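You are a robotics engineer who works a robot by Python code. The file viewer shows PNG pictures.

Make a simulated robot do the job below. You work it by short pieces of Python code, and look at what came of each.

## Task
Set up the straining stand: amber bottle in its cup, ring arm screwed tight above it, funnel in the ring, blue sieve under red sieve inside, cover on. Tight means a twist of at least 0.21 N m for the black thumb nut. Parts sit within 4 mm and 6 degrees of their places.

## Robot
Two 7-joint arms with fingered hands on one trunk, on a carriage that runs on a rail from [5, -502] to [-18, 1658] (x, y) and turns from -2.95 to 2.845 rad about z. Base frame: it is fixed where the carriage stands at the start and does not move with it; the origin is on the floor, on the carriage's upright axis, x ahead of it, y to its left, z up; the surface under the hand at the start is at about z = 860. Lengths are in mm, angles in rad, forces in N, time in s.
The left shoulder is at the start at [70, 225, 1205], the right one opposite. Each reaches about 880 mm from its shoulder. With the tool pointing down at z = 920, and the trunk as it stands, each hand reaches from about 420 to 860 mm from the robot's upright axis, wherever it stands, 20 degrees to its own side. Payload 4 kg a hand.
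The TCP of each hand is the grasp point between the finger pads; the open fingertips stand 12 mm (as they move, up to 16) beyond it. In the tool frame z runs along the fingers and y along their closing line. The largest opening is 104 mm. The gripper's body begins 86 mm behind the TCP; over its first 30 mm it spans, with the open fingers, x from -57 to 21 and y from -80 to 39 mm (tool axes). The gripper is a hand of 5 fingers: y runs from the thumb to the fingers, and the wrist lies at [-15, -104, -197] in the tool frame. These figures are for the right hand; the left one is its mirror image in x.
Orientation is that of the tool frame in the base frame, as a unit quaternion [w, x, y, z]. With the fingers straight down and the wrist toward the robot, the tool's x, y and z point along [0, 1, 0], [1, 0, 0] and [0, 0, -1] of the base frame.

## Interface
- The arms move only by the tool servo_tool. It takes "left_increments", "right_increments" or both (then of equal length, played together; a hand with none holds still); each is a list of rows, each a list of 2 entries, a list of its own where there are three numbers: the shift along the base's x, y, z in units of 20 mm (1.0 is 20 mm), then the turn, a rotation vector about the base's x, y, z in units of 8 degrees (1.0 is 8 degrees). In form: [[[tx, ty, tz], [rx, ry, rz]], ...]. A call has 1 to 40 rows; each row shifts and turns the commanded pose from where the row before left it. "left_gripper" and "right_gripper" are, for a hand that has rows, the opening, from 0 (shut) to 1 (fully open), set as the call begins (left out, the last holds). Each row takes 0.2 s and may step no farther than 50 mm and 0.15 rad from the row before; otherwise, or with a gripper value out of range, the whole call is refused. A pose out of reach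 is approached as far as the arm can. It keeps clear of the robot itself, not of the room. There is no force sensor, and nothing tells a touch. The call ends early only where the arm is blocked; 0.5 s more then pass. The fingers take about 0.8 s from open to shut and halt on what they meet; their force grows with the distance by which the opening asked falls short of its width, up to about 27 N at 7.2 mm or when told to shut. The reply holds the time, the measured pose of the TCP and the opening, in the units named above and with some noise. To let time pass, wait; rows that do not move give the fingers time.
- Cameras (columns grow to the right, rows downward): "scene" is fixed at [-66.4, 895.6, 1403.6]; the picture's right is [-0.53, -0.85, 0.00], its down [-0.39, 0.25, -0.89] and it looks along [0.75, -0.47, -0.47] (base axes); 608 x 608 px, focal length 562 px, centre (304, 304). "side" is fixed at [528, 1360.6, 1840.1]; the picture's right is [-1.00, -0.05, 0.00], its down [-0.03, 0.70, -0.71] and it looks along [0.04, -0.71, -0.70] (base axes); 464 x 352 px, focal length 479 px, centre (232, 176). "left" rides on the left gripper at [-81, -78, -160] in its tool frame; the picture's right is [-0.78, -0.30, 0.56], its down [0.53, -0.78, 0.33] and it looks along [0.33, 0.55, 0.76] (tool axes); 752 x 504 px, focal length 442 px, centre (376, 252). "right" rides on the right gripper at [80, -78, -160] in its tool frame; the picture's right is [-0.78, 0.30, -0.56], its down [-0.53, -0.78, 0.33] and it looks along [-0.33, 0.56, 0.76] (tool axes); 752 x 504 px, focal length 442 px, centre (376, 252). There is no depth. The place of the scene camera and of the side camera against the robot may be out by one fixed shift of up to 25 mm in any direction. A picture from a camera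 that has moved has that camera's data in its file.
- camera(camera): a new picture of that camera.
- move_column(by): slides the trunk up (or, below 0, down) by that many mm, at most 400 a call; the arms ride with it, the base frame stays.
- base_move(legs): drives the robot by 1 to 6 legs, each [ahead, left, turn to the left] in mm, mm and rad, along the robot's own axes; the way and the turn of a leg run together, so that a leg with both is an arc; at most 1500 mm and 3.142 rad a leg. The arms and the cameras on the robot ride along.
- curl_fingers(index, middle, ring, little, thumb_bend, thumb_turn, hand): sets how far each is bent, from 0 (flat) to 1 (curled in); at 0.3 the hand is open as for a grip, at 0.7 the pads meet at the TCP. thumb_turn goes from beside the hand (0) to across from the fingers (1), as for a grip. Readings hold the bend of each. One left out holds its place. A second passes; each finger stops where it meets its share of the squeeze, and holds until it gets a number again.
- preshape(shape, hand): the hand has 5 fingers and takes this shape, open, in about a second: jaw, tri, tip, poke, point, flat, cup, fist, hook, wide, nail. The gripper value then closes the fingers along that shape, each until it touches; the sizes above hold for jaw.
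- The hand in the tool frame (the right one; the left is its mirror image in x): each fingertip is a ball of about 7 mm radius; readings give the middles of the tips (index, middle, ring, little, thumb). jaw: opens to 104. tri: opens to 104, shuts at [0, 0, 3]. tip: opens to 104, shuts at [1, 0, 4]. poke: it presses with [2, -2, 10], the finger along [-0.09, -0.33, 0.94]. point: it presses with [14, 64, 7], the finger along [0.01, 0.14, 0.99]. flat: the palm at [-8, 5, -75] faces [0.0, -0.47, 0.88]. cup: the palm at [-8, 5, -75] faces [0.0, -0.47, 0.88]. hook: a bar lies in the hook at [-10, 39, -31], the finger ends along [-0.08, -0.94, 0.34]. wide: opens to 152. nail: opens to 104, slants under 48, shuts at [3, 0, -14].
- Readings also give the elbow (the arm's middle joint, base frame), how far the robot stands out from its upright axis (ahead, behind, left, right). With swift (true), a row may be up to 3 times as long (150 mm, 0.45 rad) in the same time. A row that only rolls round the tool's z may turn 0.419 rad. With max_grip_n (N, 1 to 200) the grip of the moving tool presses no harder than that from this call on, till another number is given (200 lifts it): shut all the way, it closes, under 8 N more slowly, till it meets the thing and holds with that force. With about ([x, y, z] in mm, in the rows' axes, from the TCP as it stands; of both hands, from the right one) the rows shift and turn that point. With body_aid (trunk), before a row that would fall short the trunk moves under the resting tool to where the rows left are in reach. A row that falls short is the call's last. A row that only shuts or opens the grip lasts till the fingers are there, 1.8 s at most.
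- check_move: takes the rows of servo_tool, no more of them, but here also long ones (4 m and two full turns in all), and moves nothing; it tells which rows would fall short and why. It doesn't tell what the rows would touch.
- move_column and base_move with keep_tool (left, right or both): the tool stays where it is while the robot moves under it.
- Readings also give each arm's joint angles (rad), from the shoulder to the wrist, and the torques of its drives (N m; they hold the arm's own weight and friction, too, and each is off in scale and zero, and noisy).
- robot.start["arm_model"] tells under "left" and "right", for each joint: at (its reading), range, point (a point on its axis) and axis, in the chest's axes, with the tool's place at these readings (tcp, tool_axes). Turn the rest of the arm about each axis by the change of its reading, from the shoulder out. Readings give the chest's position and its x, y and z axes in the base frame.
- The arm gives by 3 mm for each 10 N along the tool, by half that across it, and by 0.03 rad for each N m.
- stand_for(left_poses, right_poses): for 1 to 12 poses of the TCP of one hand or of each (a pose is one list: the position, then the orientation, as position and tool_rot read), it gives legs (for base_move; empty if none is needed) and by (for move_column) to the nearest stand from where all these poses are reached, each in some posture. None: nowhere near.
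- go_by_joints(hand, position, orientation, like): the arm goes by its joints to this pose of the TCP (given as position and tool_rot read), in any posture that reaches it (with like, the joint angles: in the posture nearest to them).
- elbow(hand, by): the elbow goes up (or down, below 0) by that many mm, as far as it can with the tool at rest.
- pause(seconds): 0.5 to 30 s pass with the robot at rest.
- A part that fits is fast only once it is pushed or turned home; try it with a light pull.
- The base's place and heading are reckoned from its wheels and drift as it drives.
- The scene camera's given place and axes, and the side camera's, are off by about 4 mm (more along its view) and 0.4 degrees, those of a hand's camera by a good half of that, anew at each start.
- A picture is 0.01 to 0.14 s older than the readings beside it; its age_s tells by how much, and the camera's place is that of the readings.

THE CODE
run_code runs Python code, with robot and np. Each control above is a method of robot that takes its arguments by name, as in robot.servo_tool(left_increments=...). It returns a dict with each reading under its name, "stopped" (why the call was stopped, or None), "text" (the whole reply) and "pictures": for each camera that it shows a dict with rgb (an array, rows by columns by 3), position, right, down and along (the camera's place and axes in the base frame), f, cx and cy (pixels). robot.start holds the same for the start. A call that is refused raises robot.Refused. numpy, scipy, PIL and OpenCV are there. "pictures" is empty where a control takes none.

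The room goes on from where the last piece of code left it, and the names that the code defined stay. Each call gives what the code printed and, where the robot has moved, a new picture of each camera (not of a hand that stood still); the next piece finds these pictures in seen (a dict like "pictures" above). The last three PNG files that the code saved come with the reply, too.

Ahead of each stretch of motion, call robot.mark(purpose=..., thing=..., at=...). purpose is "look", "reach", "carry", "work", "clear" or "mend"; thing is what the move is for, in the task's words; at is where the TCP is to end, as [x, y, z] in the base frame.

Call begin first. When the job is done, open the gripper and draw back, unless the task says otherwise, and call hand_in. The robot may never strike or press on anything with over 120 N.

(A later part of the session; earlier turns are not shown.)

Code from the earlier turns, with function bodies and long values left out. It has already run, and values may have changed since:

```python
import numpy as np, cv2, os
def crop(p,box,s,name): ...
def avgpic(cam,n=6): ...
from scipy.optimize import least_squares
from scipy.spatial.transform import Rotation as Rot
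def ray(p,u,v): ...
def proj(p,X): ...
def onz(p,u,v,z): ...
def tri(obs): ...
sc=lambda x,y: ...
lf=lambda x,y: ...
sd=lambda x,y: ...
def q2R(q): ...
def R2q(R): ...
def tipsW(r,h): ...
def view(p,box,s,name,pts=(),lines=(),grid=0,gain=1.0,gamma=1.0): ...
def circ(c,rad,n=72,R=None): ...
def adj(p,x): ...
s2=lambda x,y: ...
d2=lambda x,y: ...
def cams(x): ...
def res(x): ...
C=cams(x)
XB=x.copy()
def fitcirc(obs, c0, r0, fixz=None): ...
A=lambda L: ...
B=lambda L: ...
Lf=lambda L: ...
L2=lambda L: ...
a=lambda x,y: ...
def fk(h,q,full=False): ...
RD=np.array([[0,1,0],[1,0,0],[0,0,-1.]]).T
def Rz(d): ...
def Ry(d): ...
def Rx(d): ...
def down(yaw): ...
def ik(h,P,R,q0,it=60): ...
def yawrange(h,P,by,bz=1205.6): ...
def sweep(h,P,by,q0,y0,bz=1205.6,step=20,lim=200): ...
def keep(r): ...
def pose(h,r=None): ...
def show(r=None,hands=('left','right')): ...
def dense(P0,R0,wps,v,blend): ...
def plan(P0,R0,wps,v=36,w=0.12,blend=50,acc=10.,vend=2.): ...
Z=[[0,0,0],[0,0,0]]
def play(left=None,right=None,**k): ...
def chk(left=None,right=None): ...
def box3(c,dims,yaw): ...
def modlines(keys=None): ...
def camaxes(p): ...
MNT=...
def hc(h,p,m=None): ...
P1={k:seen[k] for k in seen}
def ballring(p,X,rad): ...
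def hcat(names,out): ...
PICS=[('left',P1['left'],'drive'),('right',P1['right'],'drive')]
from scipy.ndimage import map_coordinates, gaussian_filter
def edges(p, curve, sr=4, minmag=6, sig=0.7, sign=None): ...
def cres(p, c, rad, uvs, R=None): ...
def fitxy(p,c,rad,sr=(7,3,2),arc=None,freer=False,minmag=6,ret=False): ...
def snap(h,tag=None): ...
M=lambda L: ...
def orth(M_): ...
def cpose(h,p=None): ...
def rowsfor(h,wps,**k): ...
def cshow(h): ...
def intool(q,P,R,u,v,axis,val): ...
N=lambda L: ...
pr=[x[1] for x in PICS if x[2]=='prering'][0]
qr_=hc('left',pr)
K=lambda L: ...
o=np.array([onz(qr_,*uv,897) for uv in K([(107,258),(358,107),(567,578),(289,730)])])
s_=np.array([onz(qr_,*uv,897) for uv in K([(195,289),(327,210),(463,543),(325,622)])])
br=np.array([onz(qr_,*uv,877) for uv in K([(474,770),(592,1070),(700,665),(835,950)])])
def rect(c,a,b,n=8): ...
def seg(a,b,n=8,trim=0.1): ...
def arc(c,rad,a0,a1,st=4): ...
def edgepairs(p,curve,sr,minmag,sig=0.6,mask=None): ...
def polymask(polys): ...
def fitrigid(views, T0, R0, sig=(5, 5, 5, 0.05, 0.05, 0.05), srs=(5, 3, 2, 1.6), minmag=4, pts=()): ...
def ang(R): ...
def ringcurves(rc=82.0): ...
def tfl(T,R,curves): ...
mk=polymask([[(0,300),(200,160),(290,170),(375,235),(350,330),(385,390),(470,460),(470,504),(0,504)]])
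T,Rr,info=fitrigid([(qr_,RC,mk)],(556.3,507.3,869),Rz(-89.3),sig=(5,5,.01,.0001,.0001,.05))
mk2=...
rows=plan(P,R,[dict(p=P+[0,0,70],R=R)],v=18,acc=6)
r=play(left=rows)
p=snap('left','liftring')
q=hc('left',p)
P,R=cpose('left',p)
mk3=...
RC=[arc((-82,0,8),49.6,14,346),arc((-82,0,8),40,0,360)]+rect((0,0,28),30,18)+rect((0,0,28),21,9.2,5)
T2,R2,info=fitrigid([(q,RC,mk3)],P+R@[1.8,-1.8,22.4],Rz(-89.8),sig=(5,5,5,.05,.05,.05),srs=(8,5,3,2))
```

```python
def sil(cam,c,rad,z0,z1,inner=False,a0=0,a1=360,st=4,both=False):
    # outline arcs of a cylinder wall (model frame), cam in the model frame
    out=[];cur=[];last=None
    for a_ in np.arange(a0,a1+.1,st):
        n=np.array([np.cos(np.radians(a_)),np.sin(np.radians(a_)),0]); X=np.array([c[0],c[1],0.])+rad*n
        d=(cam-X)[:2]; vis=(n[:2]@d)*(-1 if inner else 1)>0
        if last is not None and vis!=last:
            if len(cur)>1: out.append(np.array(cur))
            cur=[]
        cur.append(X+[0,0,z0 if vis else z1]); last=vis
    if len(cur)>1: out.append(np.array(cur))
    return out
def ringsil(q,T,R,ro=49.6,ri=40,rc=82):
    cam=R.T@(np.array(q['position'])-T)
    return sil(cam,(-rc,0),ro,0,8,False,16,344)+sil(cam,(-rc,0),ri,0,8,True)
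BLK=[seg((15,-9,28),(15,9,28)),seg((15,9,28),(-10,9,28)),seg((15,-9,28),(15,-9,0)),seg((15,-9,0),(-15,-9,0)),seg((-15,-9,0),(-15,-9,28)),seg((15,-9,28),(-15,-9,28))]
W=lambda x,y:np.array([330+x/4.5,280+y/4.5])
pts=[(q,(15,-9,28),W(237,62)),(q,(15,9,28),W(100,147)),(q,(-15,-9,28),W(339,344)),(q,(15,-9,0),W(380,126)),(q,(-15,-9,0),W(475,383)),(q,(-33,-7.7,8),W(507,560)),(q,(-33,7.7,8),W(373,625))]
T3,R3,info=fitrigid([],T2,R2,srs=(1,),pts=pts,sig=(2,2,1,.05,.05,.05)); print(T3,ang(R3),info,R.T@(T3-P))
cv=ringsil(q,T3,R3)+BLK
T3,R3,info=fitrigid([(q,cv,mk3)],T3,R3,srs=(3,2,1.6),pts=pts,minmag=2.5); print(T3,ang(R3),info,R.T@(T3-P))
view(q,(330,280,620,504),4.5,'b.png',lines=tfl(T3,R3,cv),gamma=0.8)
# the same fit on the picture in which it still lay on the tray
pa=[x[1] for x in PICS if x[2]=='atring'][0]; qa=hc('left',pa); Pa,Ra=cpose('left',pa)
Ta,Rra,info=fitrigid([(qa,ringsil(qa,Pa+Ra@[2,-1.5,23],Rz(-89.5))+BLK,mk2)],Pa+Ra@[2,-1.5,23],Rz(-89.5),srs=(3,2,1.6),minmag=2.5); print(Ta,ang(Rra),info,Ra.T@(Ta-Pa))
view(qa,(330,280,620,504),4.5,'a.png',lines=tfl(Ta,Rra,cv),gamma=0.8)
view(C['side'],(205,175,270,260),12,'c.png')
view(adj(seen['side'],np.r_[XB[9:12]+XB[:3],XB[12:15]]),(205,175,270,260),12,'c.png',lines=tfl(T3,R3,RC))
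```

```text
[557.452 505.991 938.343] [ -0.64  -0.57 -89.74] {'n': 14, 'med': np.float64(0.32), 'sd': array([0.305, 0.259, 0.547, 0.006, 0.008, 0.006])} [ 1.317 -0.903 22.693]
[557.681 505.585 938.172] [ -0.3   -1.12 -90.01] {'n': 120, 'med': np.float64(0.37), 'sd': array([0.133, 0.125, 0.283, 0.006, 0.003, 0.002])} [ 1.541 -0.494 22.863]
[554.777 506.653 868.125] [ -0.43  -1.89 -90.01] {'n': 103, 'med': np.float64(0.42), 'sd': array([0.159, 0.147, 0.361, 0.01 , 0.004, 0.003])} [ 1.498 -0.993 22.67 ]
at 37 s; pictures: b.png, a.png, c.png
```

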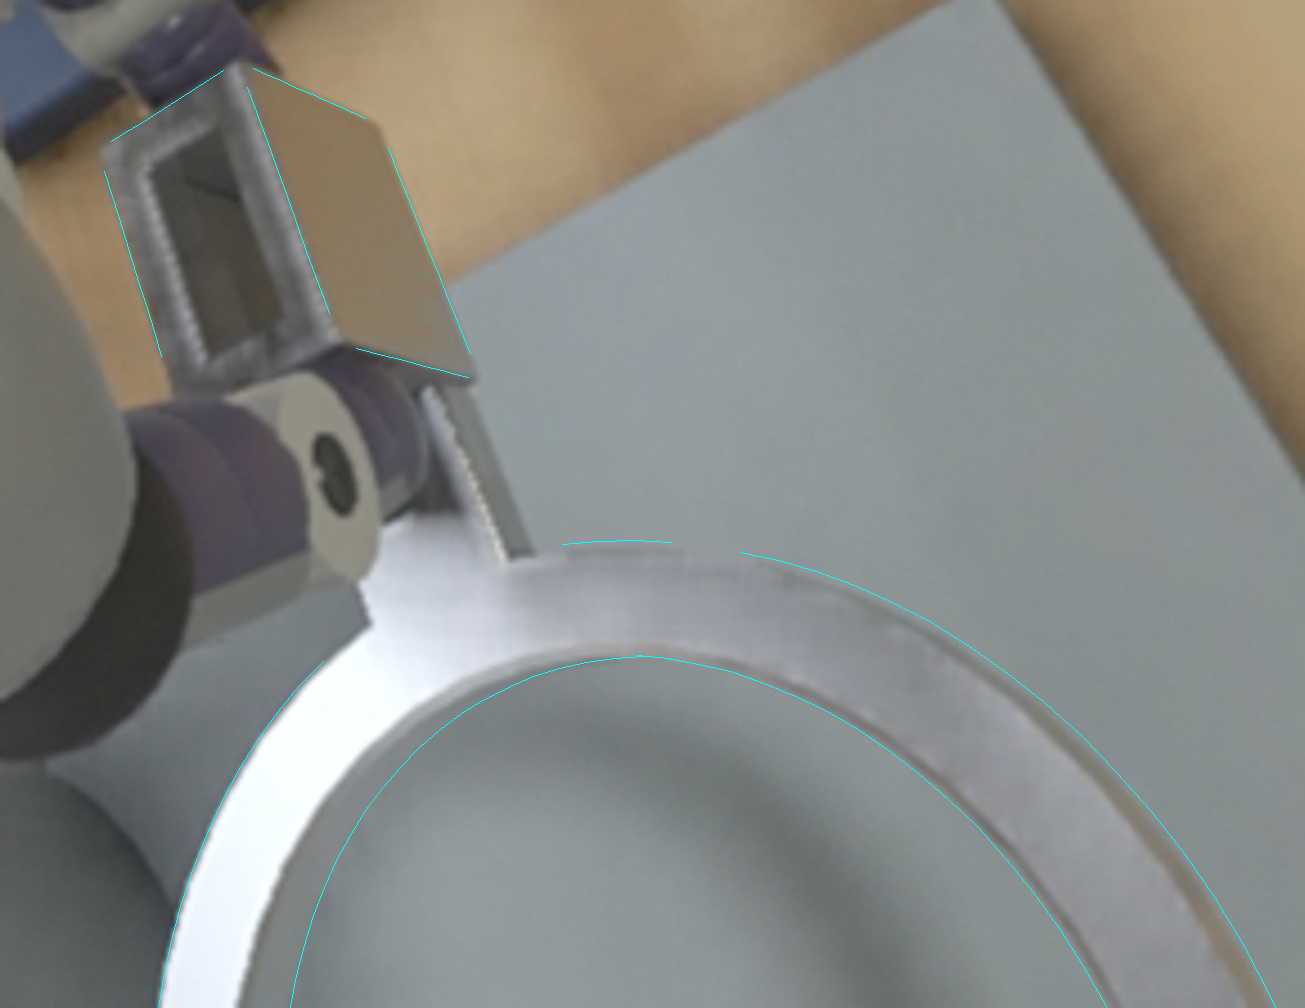

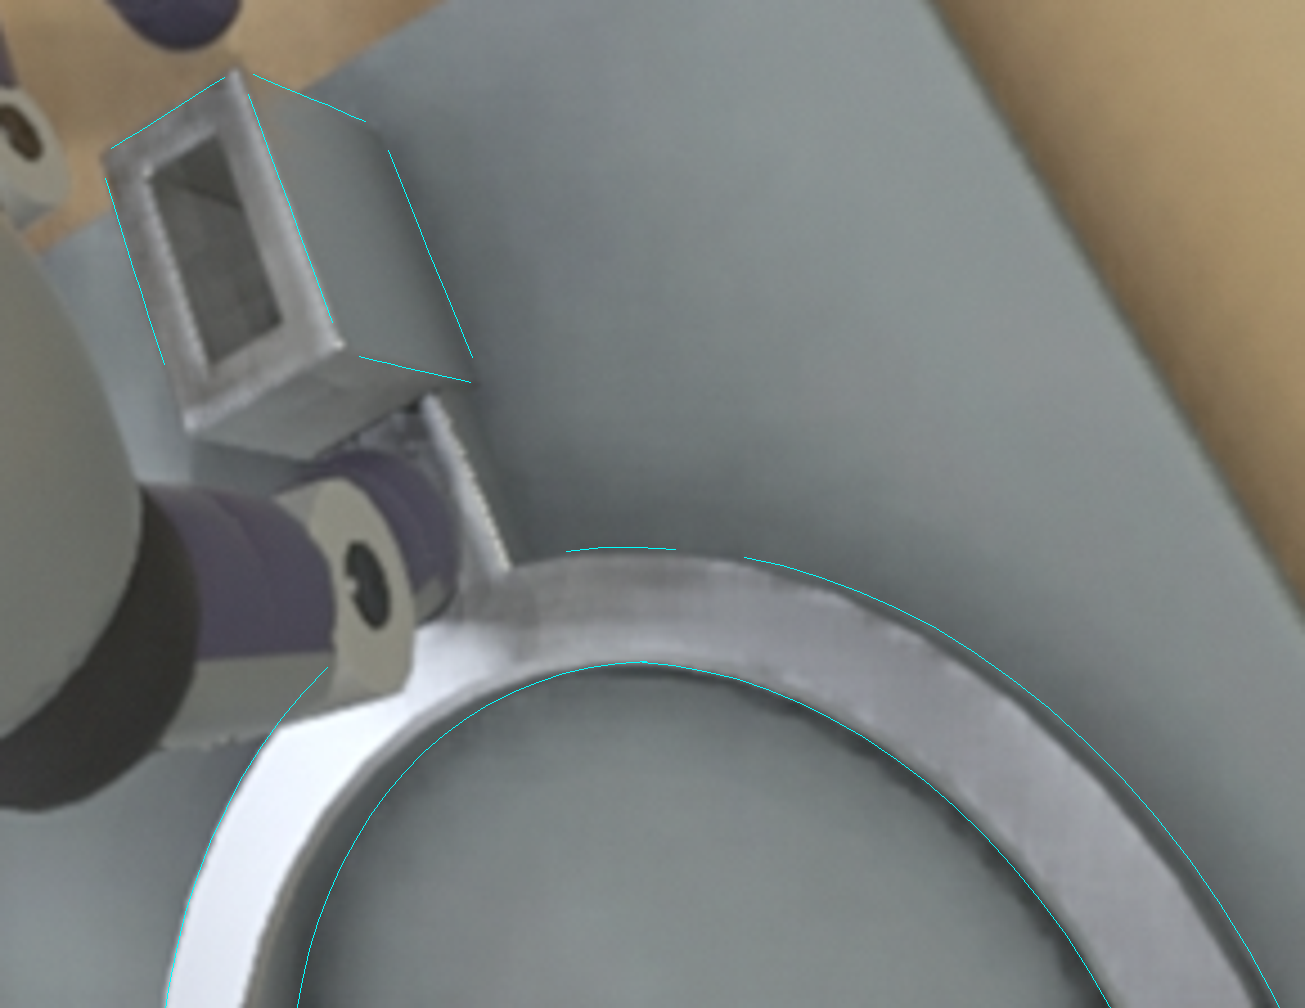

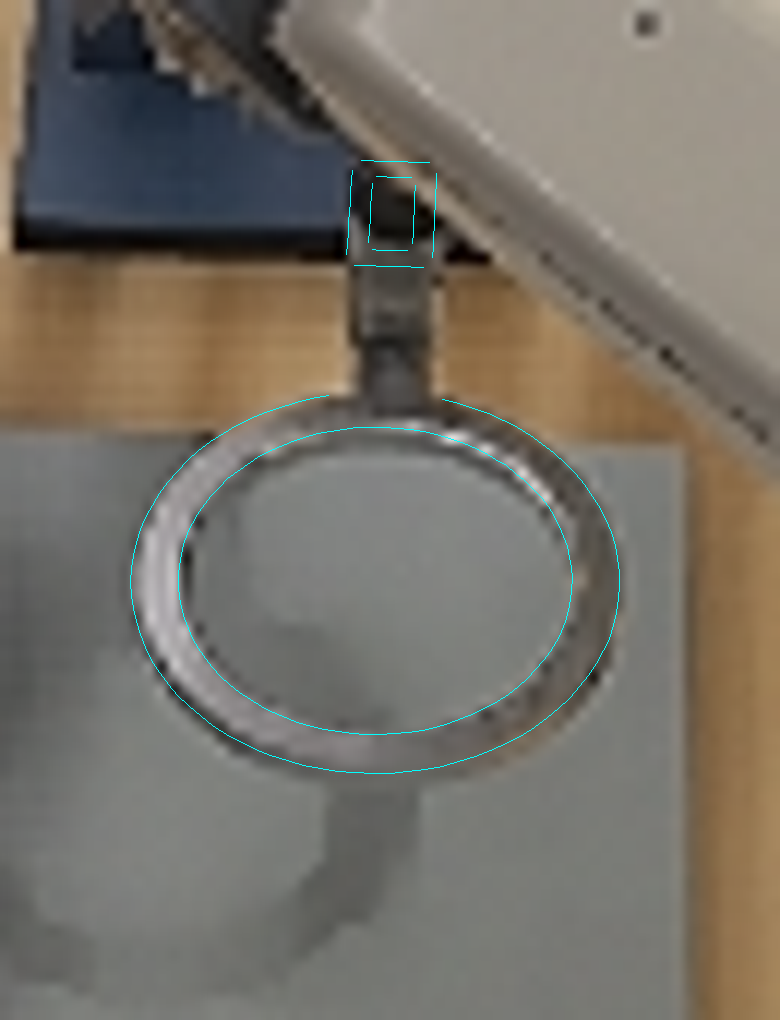

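```python
TIN=np.array([1.5,-0.8,22.8]); RIN=R.T@(Rz(-89.8)@Ry(-0.8))
Rt=Rz(1.15)@RIN.T; Pt=np.array([625.3,371.5,1103])-Rt@TIN; print(Pt,ang(Rt@RD.T))
rows=plan(P,R,[dict(p=[556,503,1040],R=down(-80),b=50),dict(p=[585,450,1142],R=down(-30),b=50),dict(p=Pt+[0,2,14],R=Rt,b=10),dict(p=Pt,R=Rt,v=8)],v=28,w=0.11,acc=6)
c=chk(left=rows)
if 'every row' in c['text']:
    r=play(left=rows); show(r,['left']); cshow('left')
    p=snap('left','overpost'); q=hc('left',p); P,R=cpose('left',p)
    POST=box3((0,0,-14),(20,7,28),0)
    view(q,(320,260,620,504),4.5,'a.png',lines=tfl(P+R@TIN,R@RIN,BLK)+tfl((625,371,1070),Rz(1.15),POST+[circ((0,0,15),3)]),gamma=0.8)
```

```text
[ 626.507  370.01  1125.783] [0.06 0.91 1.74]
22 rows: every row is in reach
left fingertips at the last pose, as now bent (base frame): [[642.0, 373.0, 1123.0], [624.0, 380.0, 1185.0], [620.0, 397.0, 1192.0], [619.0, 409.0, 1197.0], [603.0, 371.0, 1125.0]]
t 42.2 stopped None
left [ 624.8  372.1 1127.1] yaw 1.46 zaxis [-0.02   0.003 -1.   ] w 21.5 tip q [1.99, 0.164, -1.799, 1.377, 1.408, -1.292, 1.276] tau [18.02, 2.35, 6.12, -2.91, -0.88, 0.44, 0.07]
left cam-derived [ 624.22  371.08 1126.17] yaw 1.40 z [-0.019  0.004 -1.   ]
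at 42 s; pictures: scene, left, side, a.png
```

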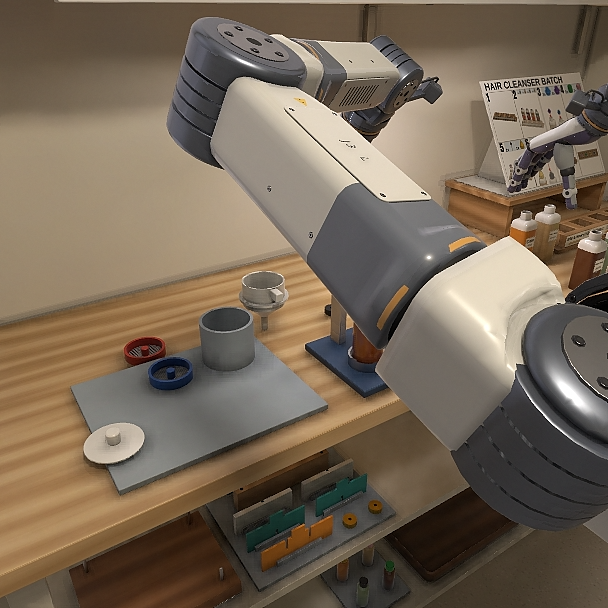

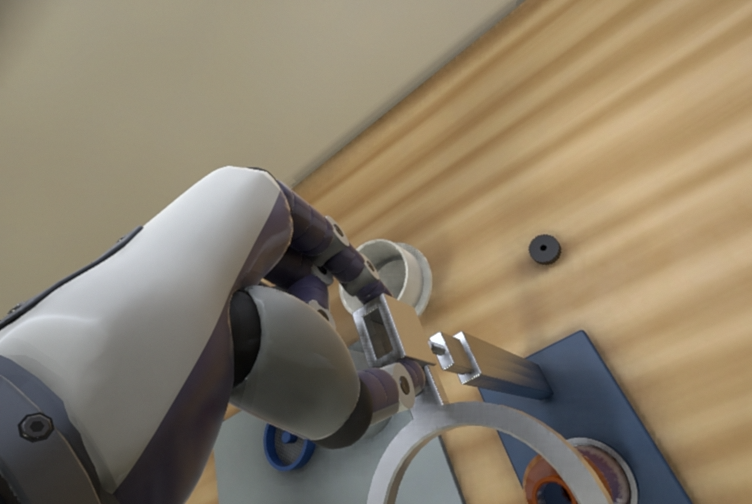

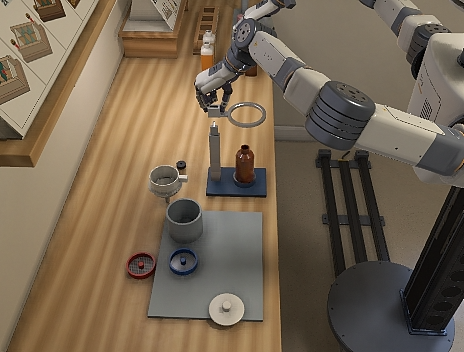

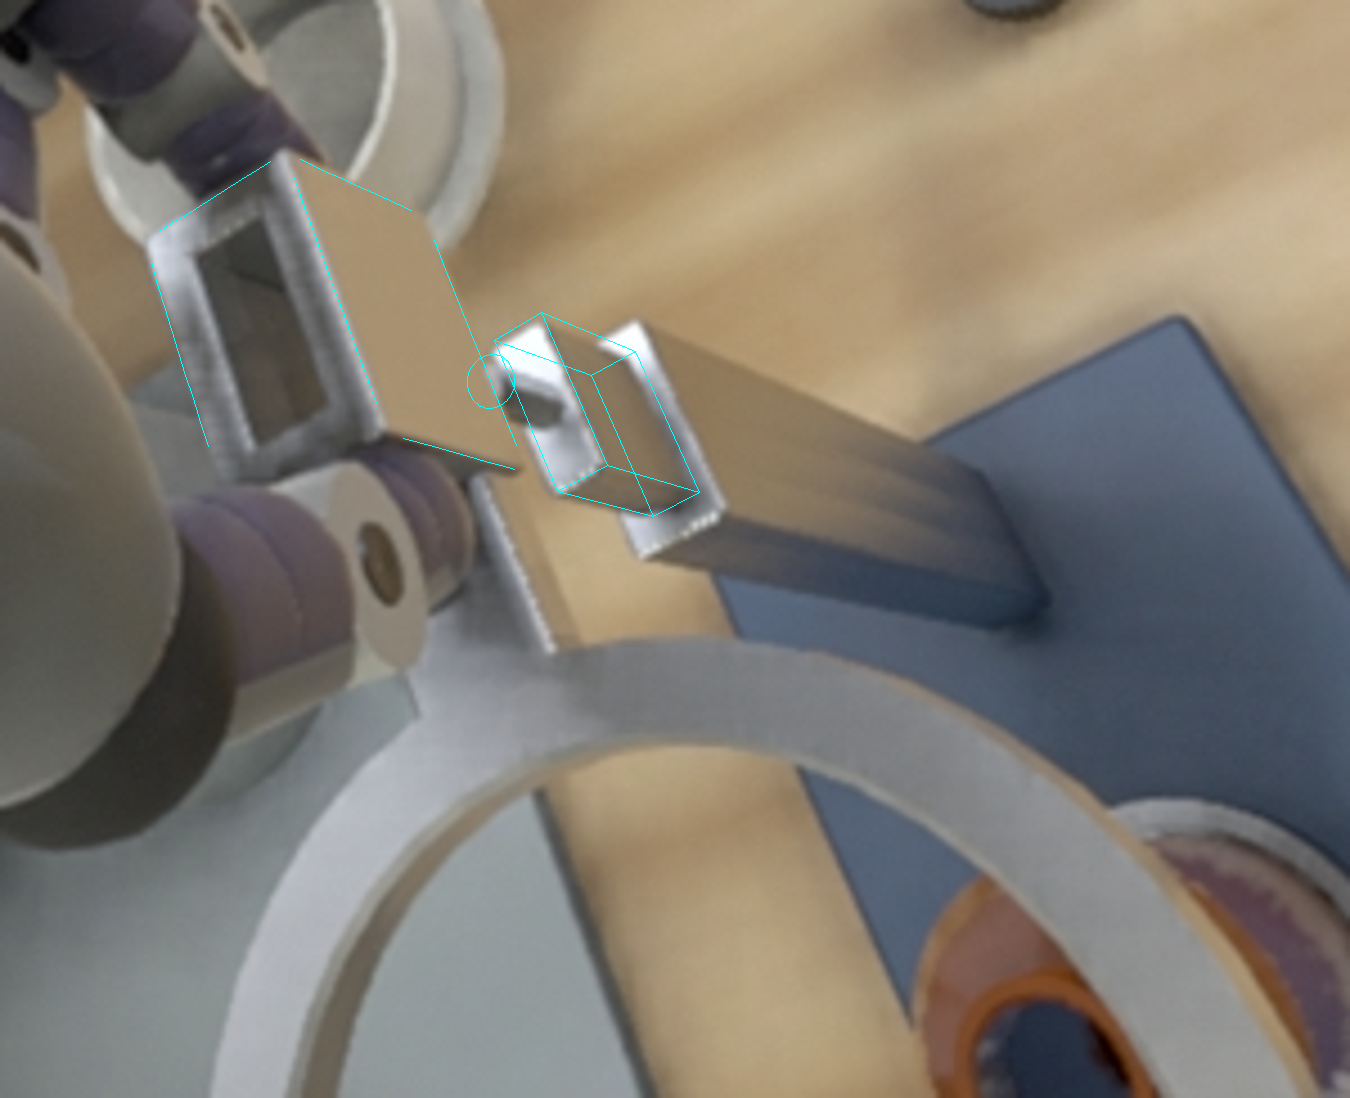

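```python
HAND=[(0,300),(130,225),(200,160),(290,165),(380,225),(405,275),(380,300),(370,380),(440,385),(465,470),(470,504),(0,504)]
def boxsil(cam,c,a,b,z0,z1,n=8,bottom=False,sharp=False):
    out=[]; cx,cy=c[:2]
    fx={s:(cam[0]-(cx+s*a/2))*s>0 for s in(-1,1)}; fy={s:(cam[1]-(cy+s*b/2))*s>0 for s in(-1,1)}; top=cam[2]>z1
    for sx in(-1,1):
        for sy in(-1,1):
            if fx[sx]!=fy[sy]: out.append(seg((cx+sx*a/2,cy+sy*b/2,z0),(cx+sx*a/2,cy+sy*b/2,z1),n,0.06))
    for s in(-1,1):
        if fx[s]!=top: out.append(seg((cx+s*a/2,cy-b/2,z1),(cx+s*a/2,cy+b/2,z1),max(3,int(b/2.5)),0.12))
        if fy[s]!=top: out.append(seg((cx-a/2,cy+s*b/2,z1),(cx+a/2,cy+s*b/2,z1),max(3,int(a/2.5)),0.12))
        if bottom and fx[s]: out.append(seg((cx+s*a/2,cy-b/2,z0),(cx+s*a/2,cy+b/2,z0),max(3,int(b/2.5)),0.12))
        if bottom and fy[s]: out.append(seg((cx-a/2,cy+s*b/2,z0),(cx+a/2,cy+s*b/2,z0),max(3,int(a/2.5)),0.12))
    return out
def cylsil(cam,c,rad,z0,z1,n=6):
    d=(cam[:2]-np.array(c[:2])); L=np.linalg.norm(d); a0=np.degrees(np.arctan2(d[1],d[0])); da=np.degrees(np.arccos(rad/L)); out=[]
    for a_ in(a0+da,a0-da):
        e=np.array(c[:2])+rad*np.array([np.cos(np.radians(a_)),np.sin(np.radians(a_))]); out.append(seg((*e,z0),(*e,z1),n,0.1))
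    return out,a0,da
# stand frame: origin on the post's axis at the shoulder
D0=dict(pa=28,pb=14,ph=169,ta=20,tb=7,th=27.5,sr=2.9,sh=42.5,cx=-81.7,cz=-149,cro=32,cri=28,x0=-143,x1=24.5,py=53)
def standcurves(cam,d):
    out=boxsil(cam,(0,0),d['pa'],d['pb'],-d['ph'],0,24,bottom=True)+boxsil(cam,(0,0),d['ta'],d['tb'],4,d['th'],8)
    s_,a0,da=cylsil(cam,(0,0),d['sr'],d['th']+4,d['sh'],4); out+=s_+[arc((0,0,d['sh']-0.3),d['sr'],a0+120,a0+240,30)]
    out+=[arc((d['cx'],0,d['cz']),d['cro'],a0-100+0,a0+100,10)[:21],arc((d['cx'],0,d['cz']),d['cri'],a0-100,a0+100,10)[:21]]
    out+=boxsil(cam,((d['x0']+d['x1'])/2,0),d['x1']-d['x0'],2*d['py'],-d['ph']-10,-d['ph']-0.5,2)[2:]
    return out
def occluded(cam,X,d):
    # is X (stand frame) hidden behind the tenon, post or bottle?
    t=np.linspace(0.6,330,660)[:,None]; u=(cam-X)/np.linalg.norm(cam-X); Q=X+t*u; m=0.3
    a=(abs(Q[:,0])<d['pa']/2-m)&(abs(Q[:,1])<d['pb']/2-m)&(Q[:,2]<-m)
    b=(abs(Q[:,0])<d['ta']/2-m)&(abs(Q[:,1])<d['tb']/2-m)&(Q[:,2]<d['th']-m)
    s=(np.hypot(Q[:,0],Q[:,1])<d['sr']-0.6)&(Q[:,2]<d['sh']-1)
    c=(np.hypot(Q[:,0]-d['cx'],Q[:,1])<26.5)&(Q[:,2]<-30)
    return (a|b|s|c).any()
G=lambda tag:[x[1] for x in PICS if x[2]==tag][-1]
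RINGM=[(345,310),(386,290),(417,303),(440,365),(455,398),(520,405),(600,470),(620,504),(350,504)]
VW=[(G('overcup'),polymask([HAND,[(300,280),(400,265),(470,305),(510,350),(480,410),(400,420)]])),(G('incup'),polymask([HAND,[(300,280),(400,265),(470,315),(495,350),(470,405),(400,420)]])),(G('prering'),polymask([HAND])),(G('atring'),polymask([HAND])),(G('liftring'),polymask([HAND,RINGM])),(G('overpost'),polymask([HAND,RINGM]))]
keys=list(D0); nd=len(keys)
def unpack(x):
    d={k:D0[k]+x[i] for i,k in enumerate(keys)}; T=np.array([625,371,1042.5])+x[nd:nd+3]; Rs=Rz(1.15+x[nd+3]); m=MNT['left']+x[nd+4:nd+10]
    return d,T,Rs,m
def pcam(x,k,m):
    p=VW[k][0]; e=x[nd+10+6*k:nd+16+6*k]; return adj(hc('left',p,m),e)
x=np.zeros(nd+10+6*len(VW))
pri=np.r_[[1,1,2,1,1,1.5,.5,1.5,1.5,2,.7,.7,2,2,1.5],[3,3,3,1],[1,1,1.5,.003,.003,.003],[1,1,1,.002,.002,.002]*len(VW)]
for sr in(6,4,2.5,1.6):
    d,T,Rs,m=unpack(x); dat=[]
    for k,(p_,mask) in enumerate(VW):
        c_=pcam(x,k,m); c_['_g0.6']=p_.setdefault('_g0.6',gaussian_filter(p_['rgb'].astype(float),(.6,.6,0))); cam=Rs.T@(np.array(c_['position'])-T); idx=[];U=[];Nn=[];off=0
        for cv in standcurves(cam,d):
            mid=(cv[1:]+cv[:-1])/2
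            for i,uv,n in edgepairs(c_,T+cv@Rs.T,sr,4,mask=mask):
                if not occluded(cam,mid[i],d): idx.append(off+i);U.append(uv);Nn.append(n)
            off+=len(mid)
        dat.append((cam,np.array(idx),np.array(U),np.array(Nn)))
    def f(y):
        d,T,Rs,m=unpack(y); out=[]
        for k,(cam,idx,U,Nn) in enumerate(dat):
            X=np.concatenate([(cv[1:]+cv[:-1])/2 for cv in standcurves(cam,d)])[idx]
            out.append(((proj(pcam(y,k,m),T+X@Rs.T)-U)*Nn).sum(1))
        return np.concatenate(out+[y/pri*0.6])
    s=least_squares(f,x,loss='soft_l1',f_scale=0.4,x_scale=pri,max_nfev=12); x=s.x
    print(sr,[len(a[1]) for a in dat],np.median(abs(s.fun[:-len(x)])))
DS,TS,RS,m=unpack(x); print({k:round(v,2) for k,v in DS.items()},TS,ang(RS),m); print(x[nd+10:].reshape(-1,6)); XS=x.copy()
for k,nm,bx,sc_ in[(0,'a.png',(270,0,630,420),3),(4,'b.png',(0,50,540,300),2.6),(5,'c.png',(410,300,680,504),5)]:
    c_=pcam(x,k,m); view(c_,bx,sc_,nm,lines=tfl(TS,RS,standcurves(dat[k][0],DS)))
```

```text
Traceback (most recent call last):
  File "code30", line 63, in <module>
    s=least_squares(f,x,loss='soft_l1',f_scale=0.4,x_scale=pri,max_nfev=12); x=s.x
  File "code30", line 60, in f
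    X=np.concatenate([(cv[1:]+cv[:-1])/2 for cv in standcurves(cam,d)])[idx]
      ~~~~~~~~~~~~~~~~~~~~~~~~~~~~~~~~~~~~~~~~~~~~~~~~~~~~~~~~~~~~~~~~~^^^^^
IndexError: index 309 is out of bounds for axis 0 with size 309
at 42 s; pictures: none, as the robot has not moved
```

```python
def boxsil(cam,c,a,b,z0,z1,n=8,bottom=False,na=7,nb=3):
    out=[]; cx,cy=c[:2]
    fx={s:(cam[0]-(cx+s*round(a)/2))*s>0 for s in(-1,1)}; fy={s:(cam[1]-(cy+s*round(b)/2))*s>0 for s in(-1,1)}; top=cam[2]>round(z1)
    for sx in(-1,1):
        for sy in(-1,1):
            if n and fx[sx]!=fy[sy]: out.append(seg((cx+sx*a/2,cy+sy*b/2,z0),(cx+sx*a/2,cy+sy*b/2,z1),n,0.06))
    for s in(-1,1):
        if fx[s]!=top: out.append(seg((cx+s*a/2,cy-b/2,z1),(cx+s*a/2,cy+b/2,z1),nb,0.12))
        if fy[s]!=top: out.append(seg((cx-a/2,cy+s*b/2,z1),(cx+a/2,cy+s*b/2,z1),na,0.12))
        if bottom and fx[s]: out.append(seg((cx+s*a/2,cy-b/2,z0),(cx+s*a/2,cy+b/2,z0),nb,0.12))
        if bottom and fy[s]: out.append(seg((cx-a/2,cy+s*b/2,z0),(cx+a/2,cy+s*b/2,z0),na,0.12))
    return out
def standcurves(cam,d):
    out=boxsil(cam,(0,0),d['pa'],d['pb'],-d['ph'],0,24,bottom=True)+boxsil(cam,(0,0),d['ta'],d['tb'],4,d['th'],8)
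    s_,a0,da=cylsil(cam,(0,0),d['sr'],d['th']+4,d['sh'],4); out+=s_+[arc((0,0,d['sh']-0.3),d['sr'],a0+120,a0+240,30)]
    a0=np.degrees(np.arctan2(cam[1],cam[0]+82))
    out+=[arc((d['cx'],0,d['cz']),d['cro'],a0-100+0,a0+100,10)[:21],arc((d['cx'],0,d['cz']),d['cri'],a0-100,a0+100,10)[:21]]
    out+=boxsil(cam,((d['x0']+d['x1'])/2,0),d['x1']-d['x0'],2*d['py'],-d['ph']-10,-d['ph']-0.5,0,na=14,nb=10)
    return out
x=np.zeros(nd+10+6*len(VW))
for sr in(6,4,2.5,1.6):
    d,T,Rs,m=unpack(x); dat=[]
    for k,(p_,mask) in enumerate(VW):
        c_=pcam(x,k,m); c_['_g0.6']=p_.setdefault('_g0.6',gaussian_filter(p_['rgb'].astype(float),(.6,.6,0))); cam=Rs.T@(np.array(c_['position'])-T); idx=[];U=[];Nn=[];off=0
        for cv in standcurves(cam,d):
            mid=(cv[1:]+cv[:-1])/2
            for i,uv,n in edgepairs(c_,T+cv@Rs.T,sr,4,mask=mask):
                if not occluded(cam,mid[i],d): idx.append(off+i);U.append(uv);Nn.append(n)
            off+=len(mid)
        dat.append((cam,np.array(idx),np.array(U),np.array(Nn)))
    s=least_squares(f,x,loss='soft_l1',f_scale=0.4,x_scale=pri,max_nfev=12); x=s.x
    print(sr,[len(a[1]) for a in dat],np.median(abs(s.fun[:-len(x)])))
DS,TS,RS,m=unpack(x); print({k:round(float(v),2) for k,v in DS.items()},TS,ang(RS),m); print(x[nd+10:].reshape(-1,6)); XS=x.copy()
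for k,nm,bx,sc_ in[(0,'a.png',(270,0,630,420),3),(4,'b.png',(0,50,540,300),2.6),(5,'c.png',(410,300,680,504),5)]:
    c_=pcam(x,k,m); view(c_,bx,sc_,nm,lines=tfl(TS,RS,standcurves(dat[k][0],DS)))
```

```text
6 [143, 111, 96, 77, 94, 119] 0.1905731400958139
4 [144, 113, 100, 77, 96, 113] 0.1486356116578298
2.5 [144, 114, 99, 76, 96, 113] 0.12203309373289983
1.6 [144, 114, 98, 75, 96, 113] 0.14715223198746602
{'pa': 27.21, 'pb': 13.19, 'ph': 167.52, 'ta': 19.45, 'tb': 7.07, 'th': 26.82, 'sr': 1.62, 'sh': 42.73, 'cx': -81.55, 'cz': -148.55, 'cro': 32.03, 'cri': 28.23, 'x0': -143.54, 'x1': 24.09, 'py': 54.03} [ 624.384  371.283 1042.455] [0.   0.   0.96] [-0.717  0.755 -1.644  0.    -0.     0.001]
[[-0.957 -0.153 -0.42   0.     0.002 -0.001]
 [ 0.582 -0.009  0.442  0.    -0.    -0.   ]
 [-0.42   0.15  -0.457 -0.     0.     0.   ]
 [ 1.114 -0.309  0.164  0.     0.     0.001]
 [-0.539  0.641  0.934  0.001 -0.    -0.001]
 [ 0.456 -0.212 -0.384  0.     0.     0.001]]
at 42 s; pictures: a.png, b.png, c.png
```

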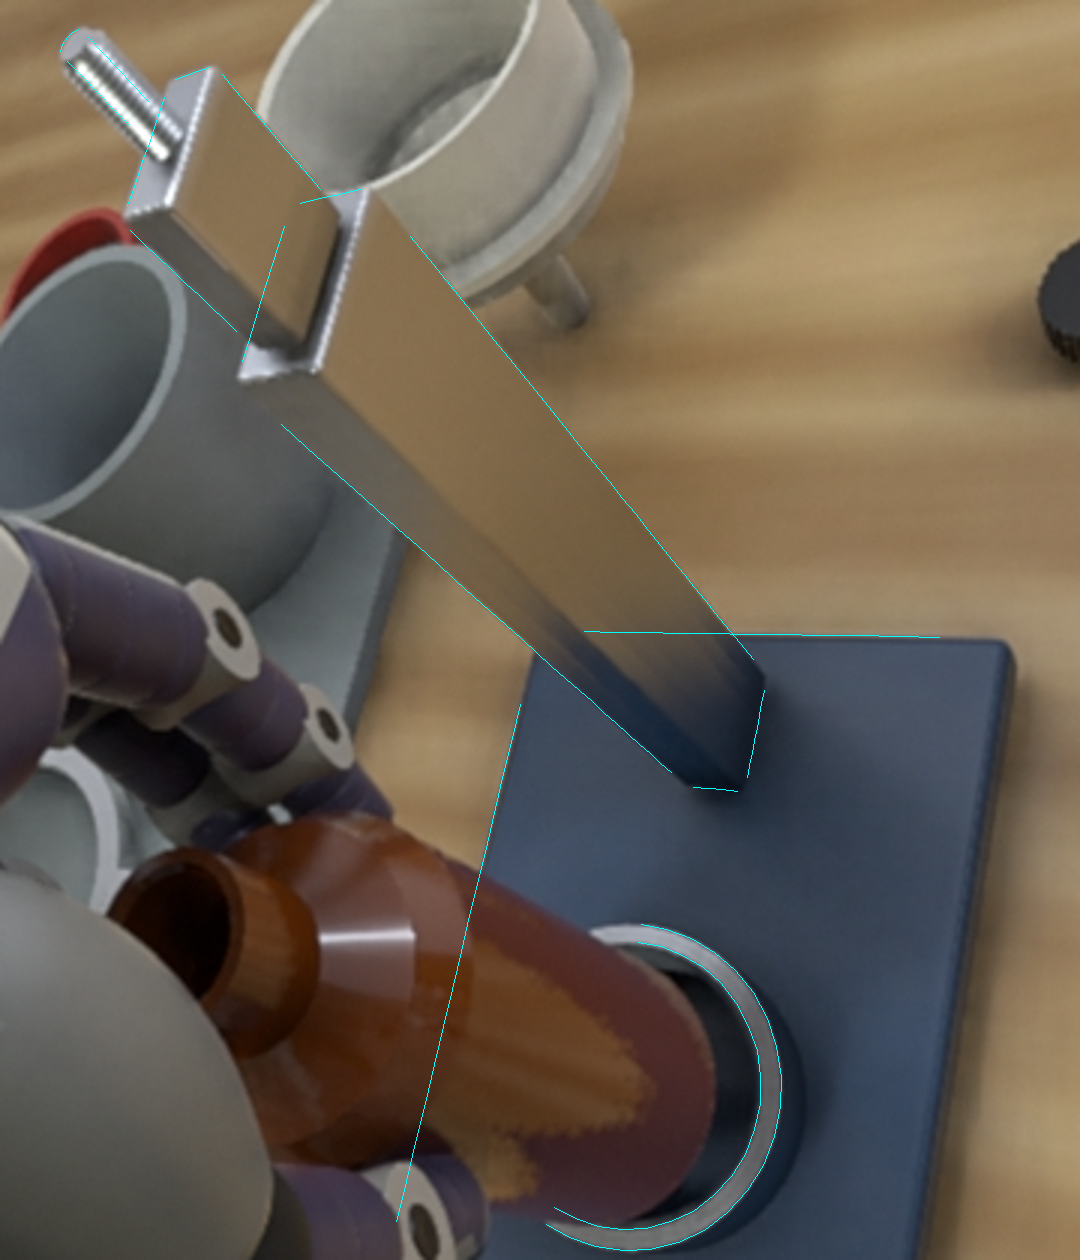

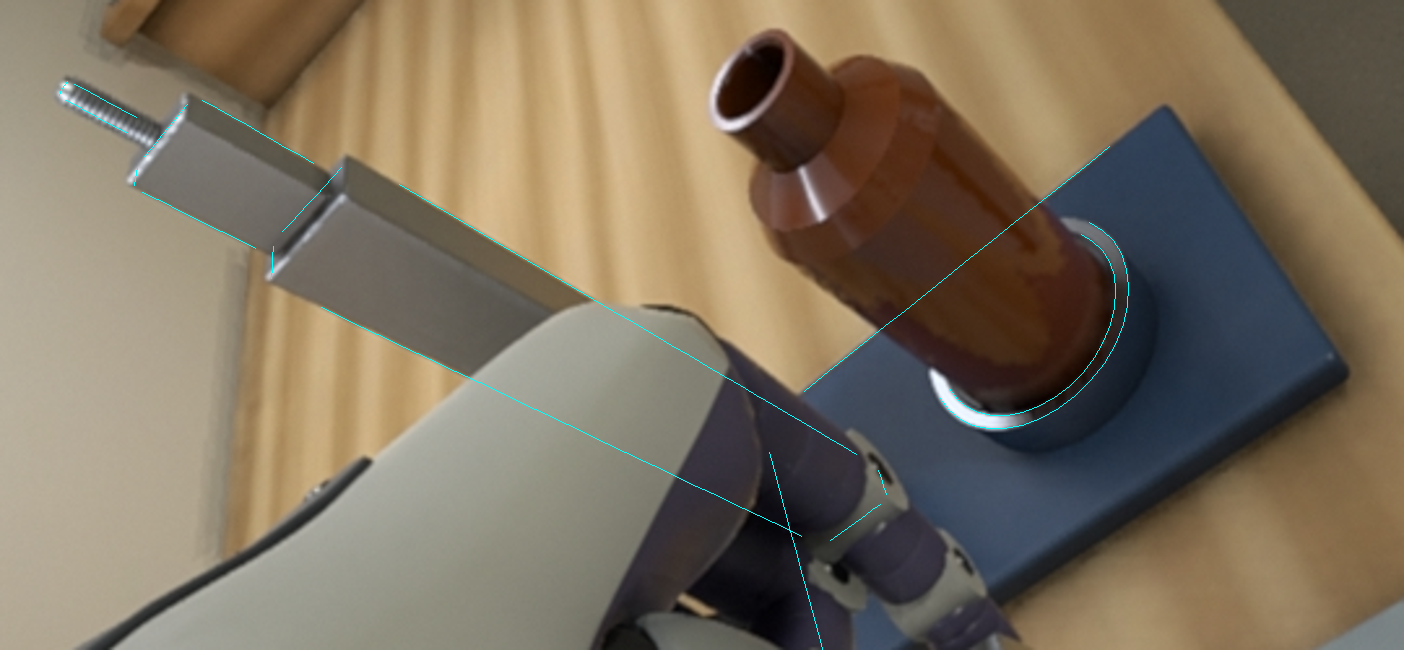

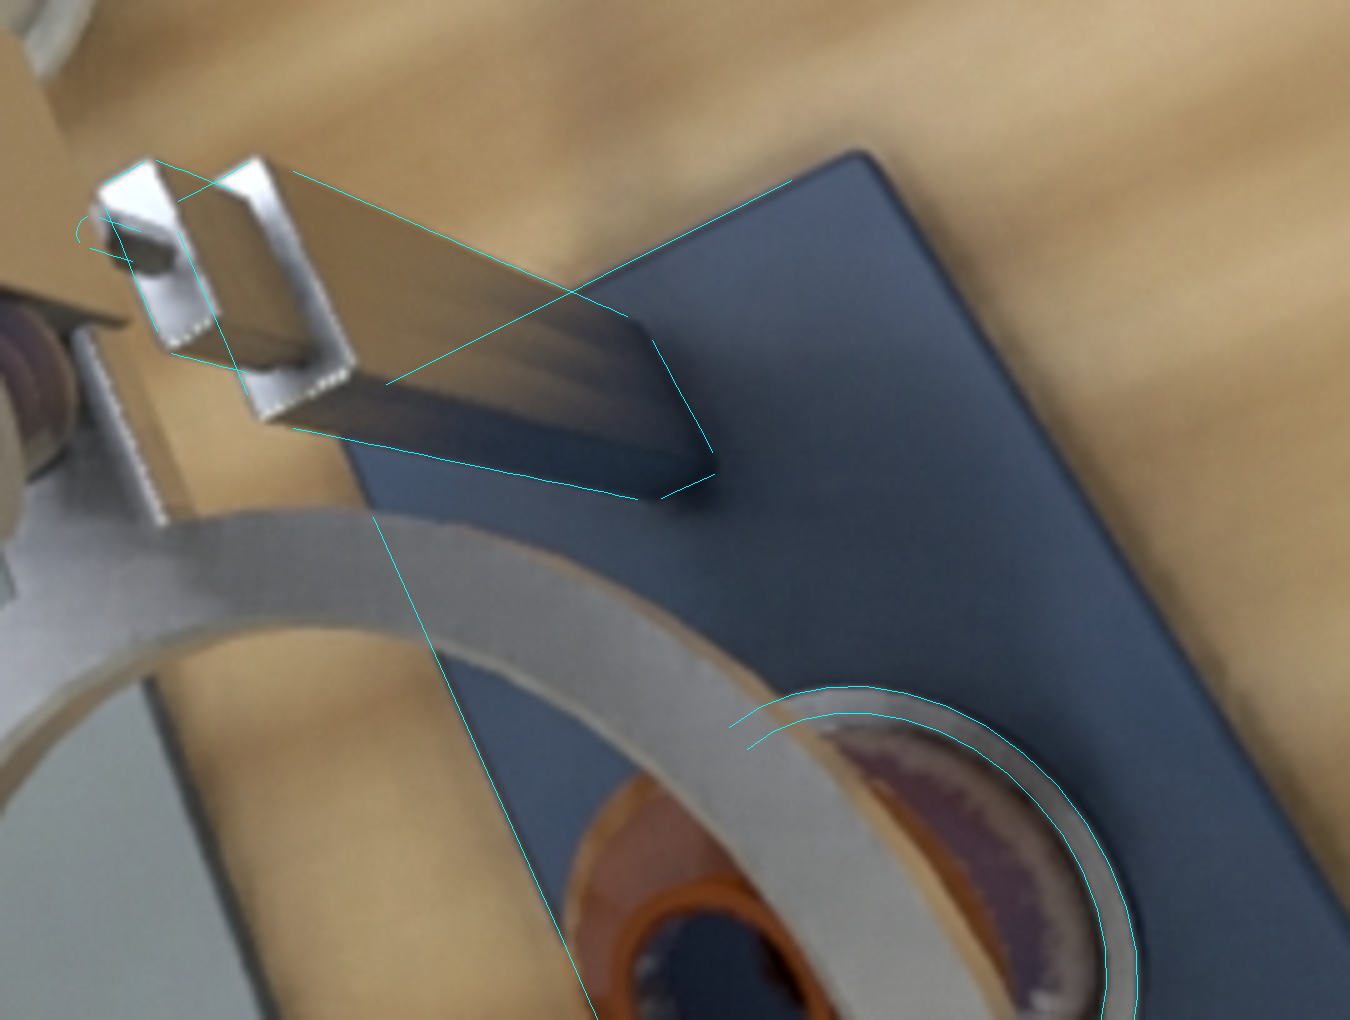

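```python
MNT['left']=m.copy()
CV=[pcam(XS,k,m) for k in range(6)]
E0=dict(a=30,b=18,h=28,sa=21,sb=9.2,ro=49.6,ri=40,t=7.2,rc=81.6,bw=15.4)
ek=list(E0); ne=len(ek)
def ringc(cam,e,cam0e=E0):
    out=[]
    for rad,r0,inner,a0,a1 in[(e['ro'],49.6,False,20,340),(e['ri'],40,True,0,360)]:
        for cv in sil(cam,(-81.6,0),r0,0,1,inner,a0,a1,5):
            out.append(np.c_[(cv[:,:2]-[-81.6,0])/r0*rad+[-e['rc'],0],cv[:,2]*e['t']])
    a,b,h=e['a']/2,e['b']/2,e['h']
    out+=[seg((a,-b,h),(a,b,h),6),seg((a,b,h),(-a+5,b,h),8),seg((a,-b,h),(a,-b,0),8),seg((a,-b,0),(-a,-b,0),8),seg((-a,-e['bw']/2,0),(-32,-e['bw']/2,0),5),seg((-28,e['bw']/2,e['t']),(-33,e['bw']/2,e['t']),2)]
    sa,sb=e['sa']/2,e['sb']/2
    out+=[seg((sa,-sb,h),(-sa,-sb,h),6),seg((-sa,-sb,h),(-sa,sb,h),3)]
    return out
lefA=hc('left',P1['left'])
RV=[(CV[2],mk,0),(CV[3],mk2,0),(CV[4],mk3,1),(CV[5],mk3,2),(adj(lefA,np.zeros(6)),None,0)]
Pl,Rl=cpose('left',G('liftring')); Po,Ro=cpose('left',G('overpost'))
init=[(np.array([556.3,507.1,869]),Rz(-89.5)),(Pl+Rl@TIN,Rl@RIN),(Po+Ro@TIN,Ro@RIN)]
def up2(y):
    e={k:E0[k]+y[i] for i,k in enumerate(ek)}
    ps=[(init[j][0]+y[ne+6*j:ne+6*j+3],Rot.from_rotvec(y[ne+6*j+3:ne+6*j+6]).as_matrix()@init[j][1]) for j in range(3)]
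    return e,ps
pri2=np.r_[[.5,.5,1,.5,.5,.7,.7,1,.3,1],[3,3,2,.0005,.0005,.02],[3,3,3,.02,.02,.02]*2,[1.5,1.5,1,.002,.002,.002]]
y=np.zeros(len(pri2))
camk=lambda y,k: adj(RV[k][0],y[-6:]) if k==4 else RV[k][0]
for sr in(4,2.5,1.6):
    e,ps=up2(y); dat2=[]
    for k,(c_,mask,j) in enumerate(RV):
        c_=camk(y,k); T,R_=ps[j]; cam=R_.T@(np.array(c_['position'])-T); idx=[];U=[];Nn=[];off=0
        cvs=ringc(cam,e)
        for ci,cv in enumerate(cvs):
            if not(k==4 and ci>=len(cvs)-8):
                for i,uv,n in edgepairs(c_,T+cv@R_.T,sr,3.5,mask=mask): idx.append(off+i);U.append(uv);Nn.append(n)
            off+=len(cv)-1
        dat2.append((cam,np.array(idx),np.array(U),np.array(Nn)))
    def f2(y):
        e,ps=up2(y); out=[]
        for k,(cam,idx,U,Nn) in enumerate(dat2):
            T,R_=ps[RV[k][2]]; X=np.concatenate([(cv[1:]+cv[:-1])/2 for cv in ringc(cam,e)])[idx]
            out.append(((proj(camk(y,k),T+X@R_.T)-U)*Nn).sum(1))
        return np.concatenate(out+[y/pri2*0.6])
    s=least_squares(f2,y,loss='soft_l1',f_scale=0.3,x_scale=pri2,max_nfev=15); y=s.x
    print(sr,[len(a[1]) for a in dat2],np.median(abs(s.fun[:-len(y)])))
ER,ps=up2(y); print({k:round(float(v),2) for k,v in ER.items()})
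for T,R_ in ps: print(T,ang(R_))
cov=np.linalg.inv(s.jac.T@s.jac)*0.16; print(np.sqrt(np.diag(cov))[ne+12:ne+18])
T,R_=ps[2]; print('ring in stand frame',RS.T@(T-TS),ang(RS.T@R_))
view(CV[5],(330,280,630,504),4.5,'a.png',lines=tfl(T,R_,ringc(dat2[3][0],ER)),gamma=0.8)
fix=lambda n,p:adj(p,np.r_[XB[9:12]+XB[:3],XB[12:15]]) if n=='side' else adj(p,np.r_[XB[3:6]+XB[:3],XB[6:9]])
sd_=fix('side',snap('side'))
view(sd_,(195,90,275,150),16,'c.png',lines=tfl(T,R_,RC+box3((0,0,14),(30,18,28),0))+tfl(TS,RS,box3((0,0,13.5),(19.5,7,27),0)+box3((0,0,-20),(27.2,13.2,40),0)))
```

```text
4 [87, 86, 90, 91, 132] 0.3788249168486537
2.5 [87, 87, 89, 85, 132] 0.3010484364826185
1.6 [86, 87, 80, 83, 132] 0.20428255517155558
{'a': 30.07, 'b': 18.1, 'h': 23.16, 'sa': 20.9, 'sb': 9.13, 'ro': 49.54, 'ri': 40.55, 't': 1.27, 'rc': 82.02, 'bw': 15.76}
[555.601 507.618 873.669] [ -0.     0.   -90.04]
[556.652 507.279 945.321] [  1.52  -0.7  -89.82]
[ 620.75   368.825 1110.379] [-5.64  3.64  0.95]
[0.237 0.24  0.499 0.005 0.009 0.003]
ring in stand frame [-3.675 -2.397 67.924] [-5.64  3.64 -0.02]
at 42 s; pictures: a.png, c.png
```

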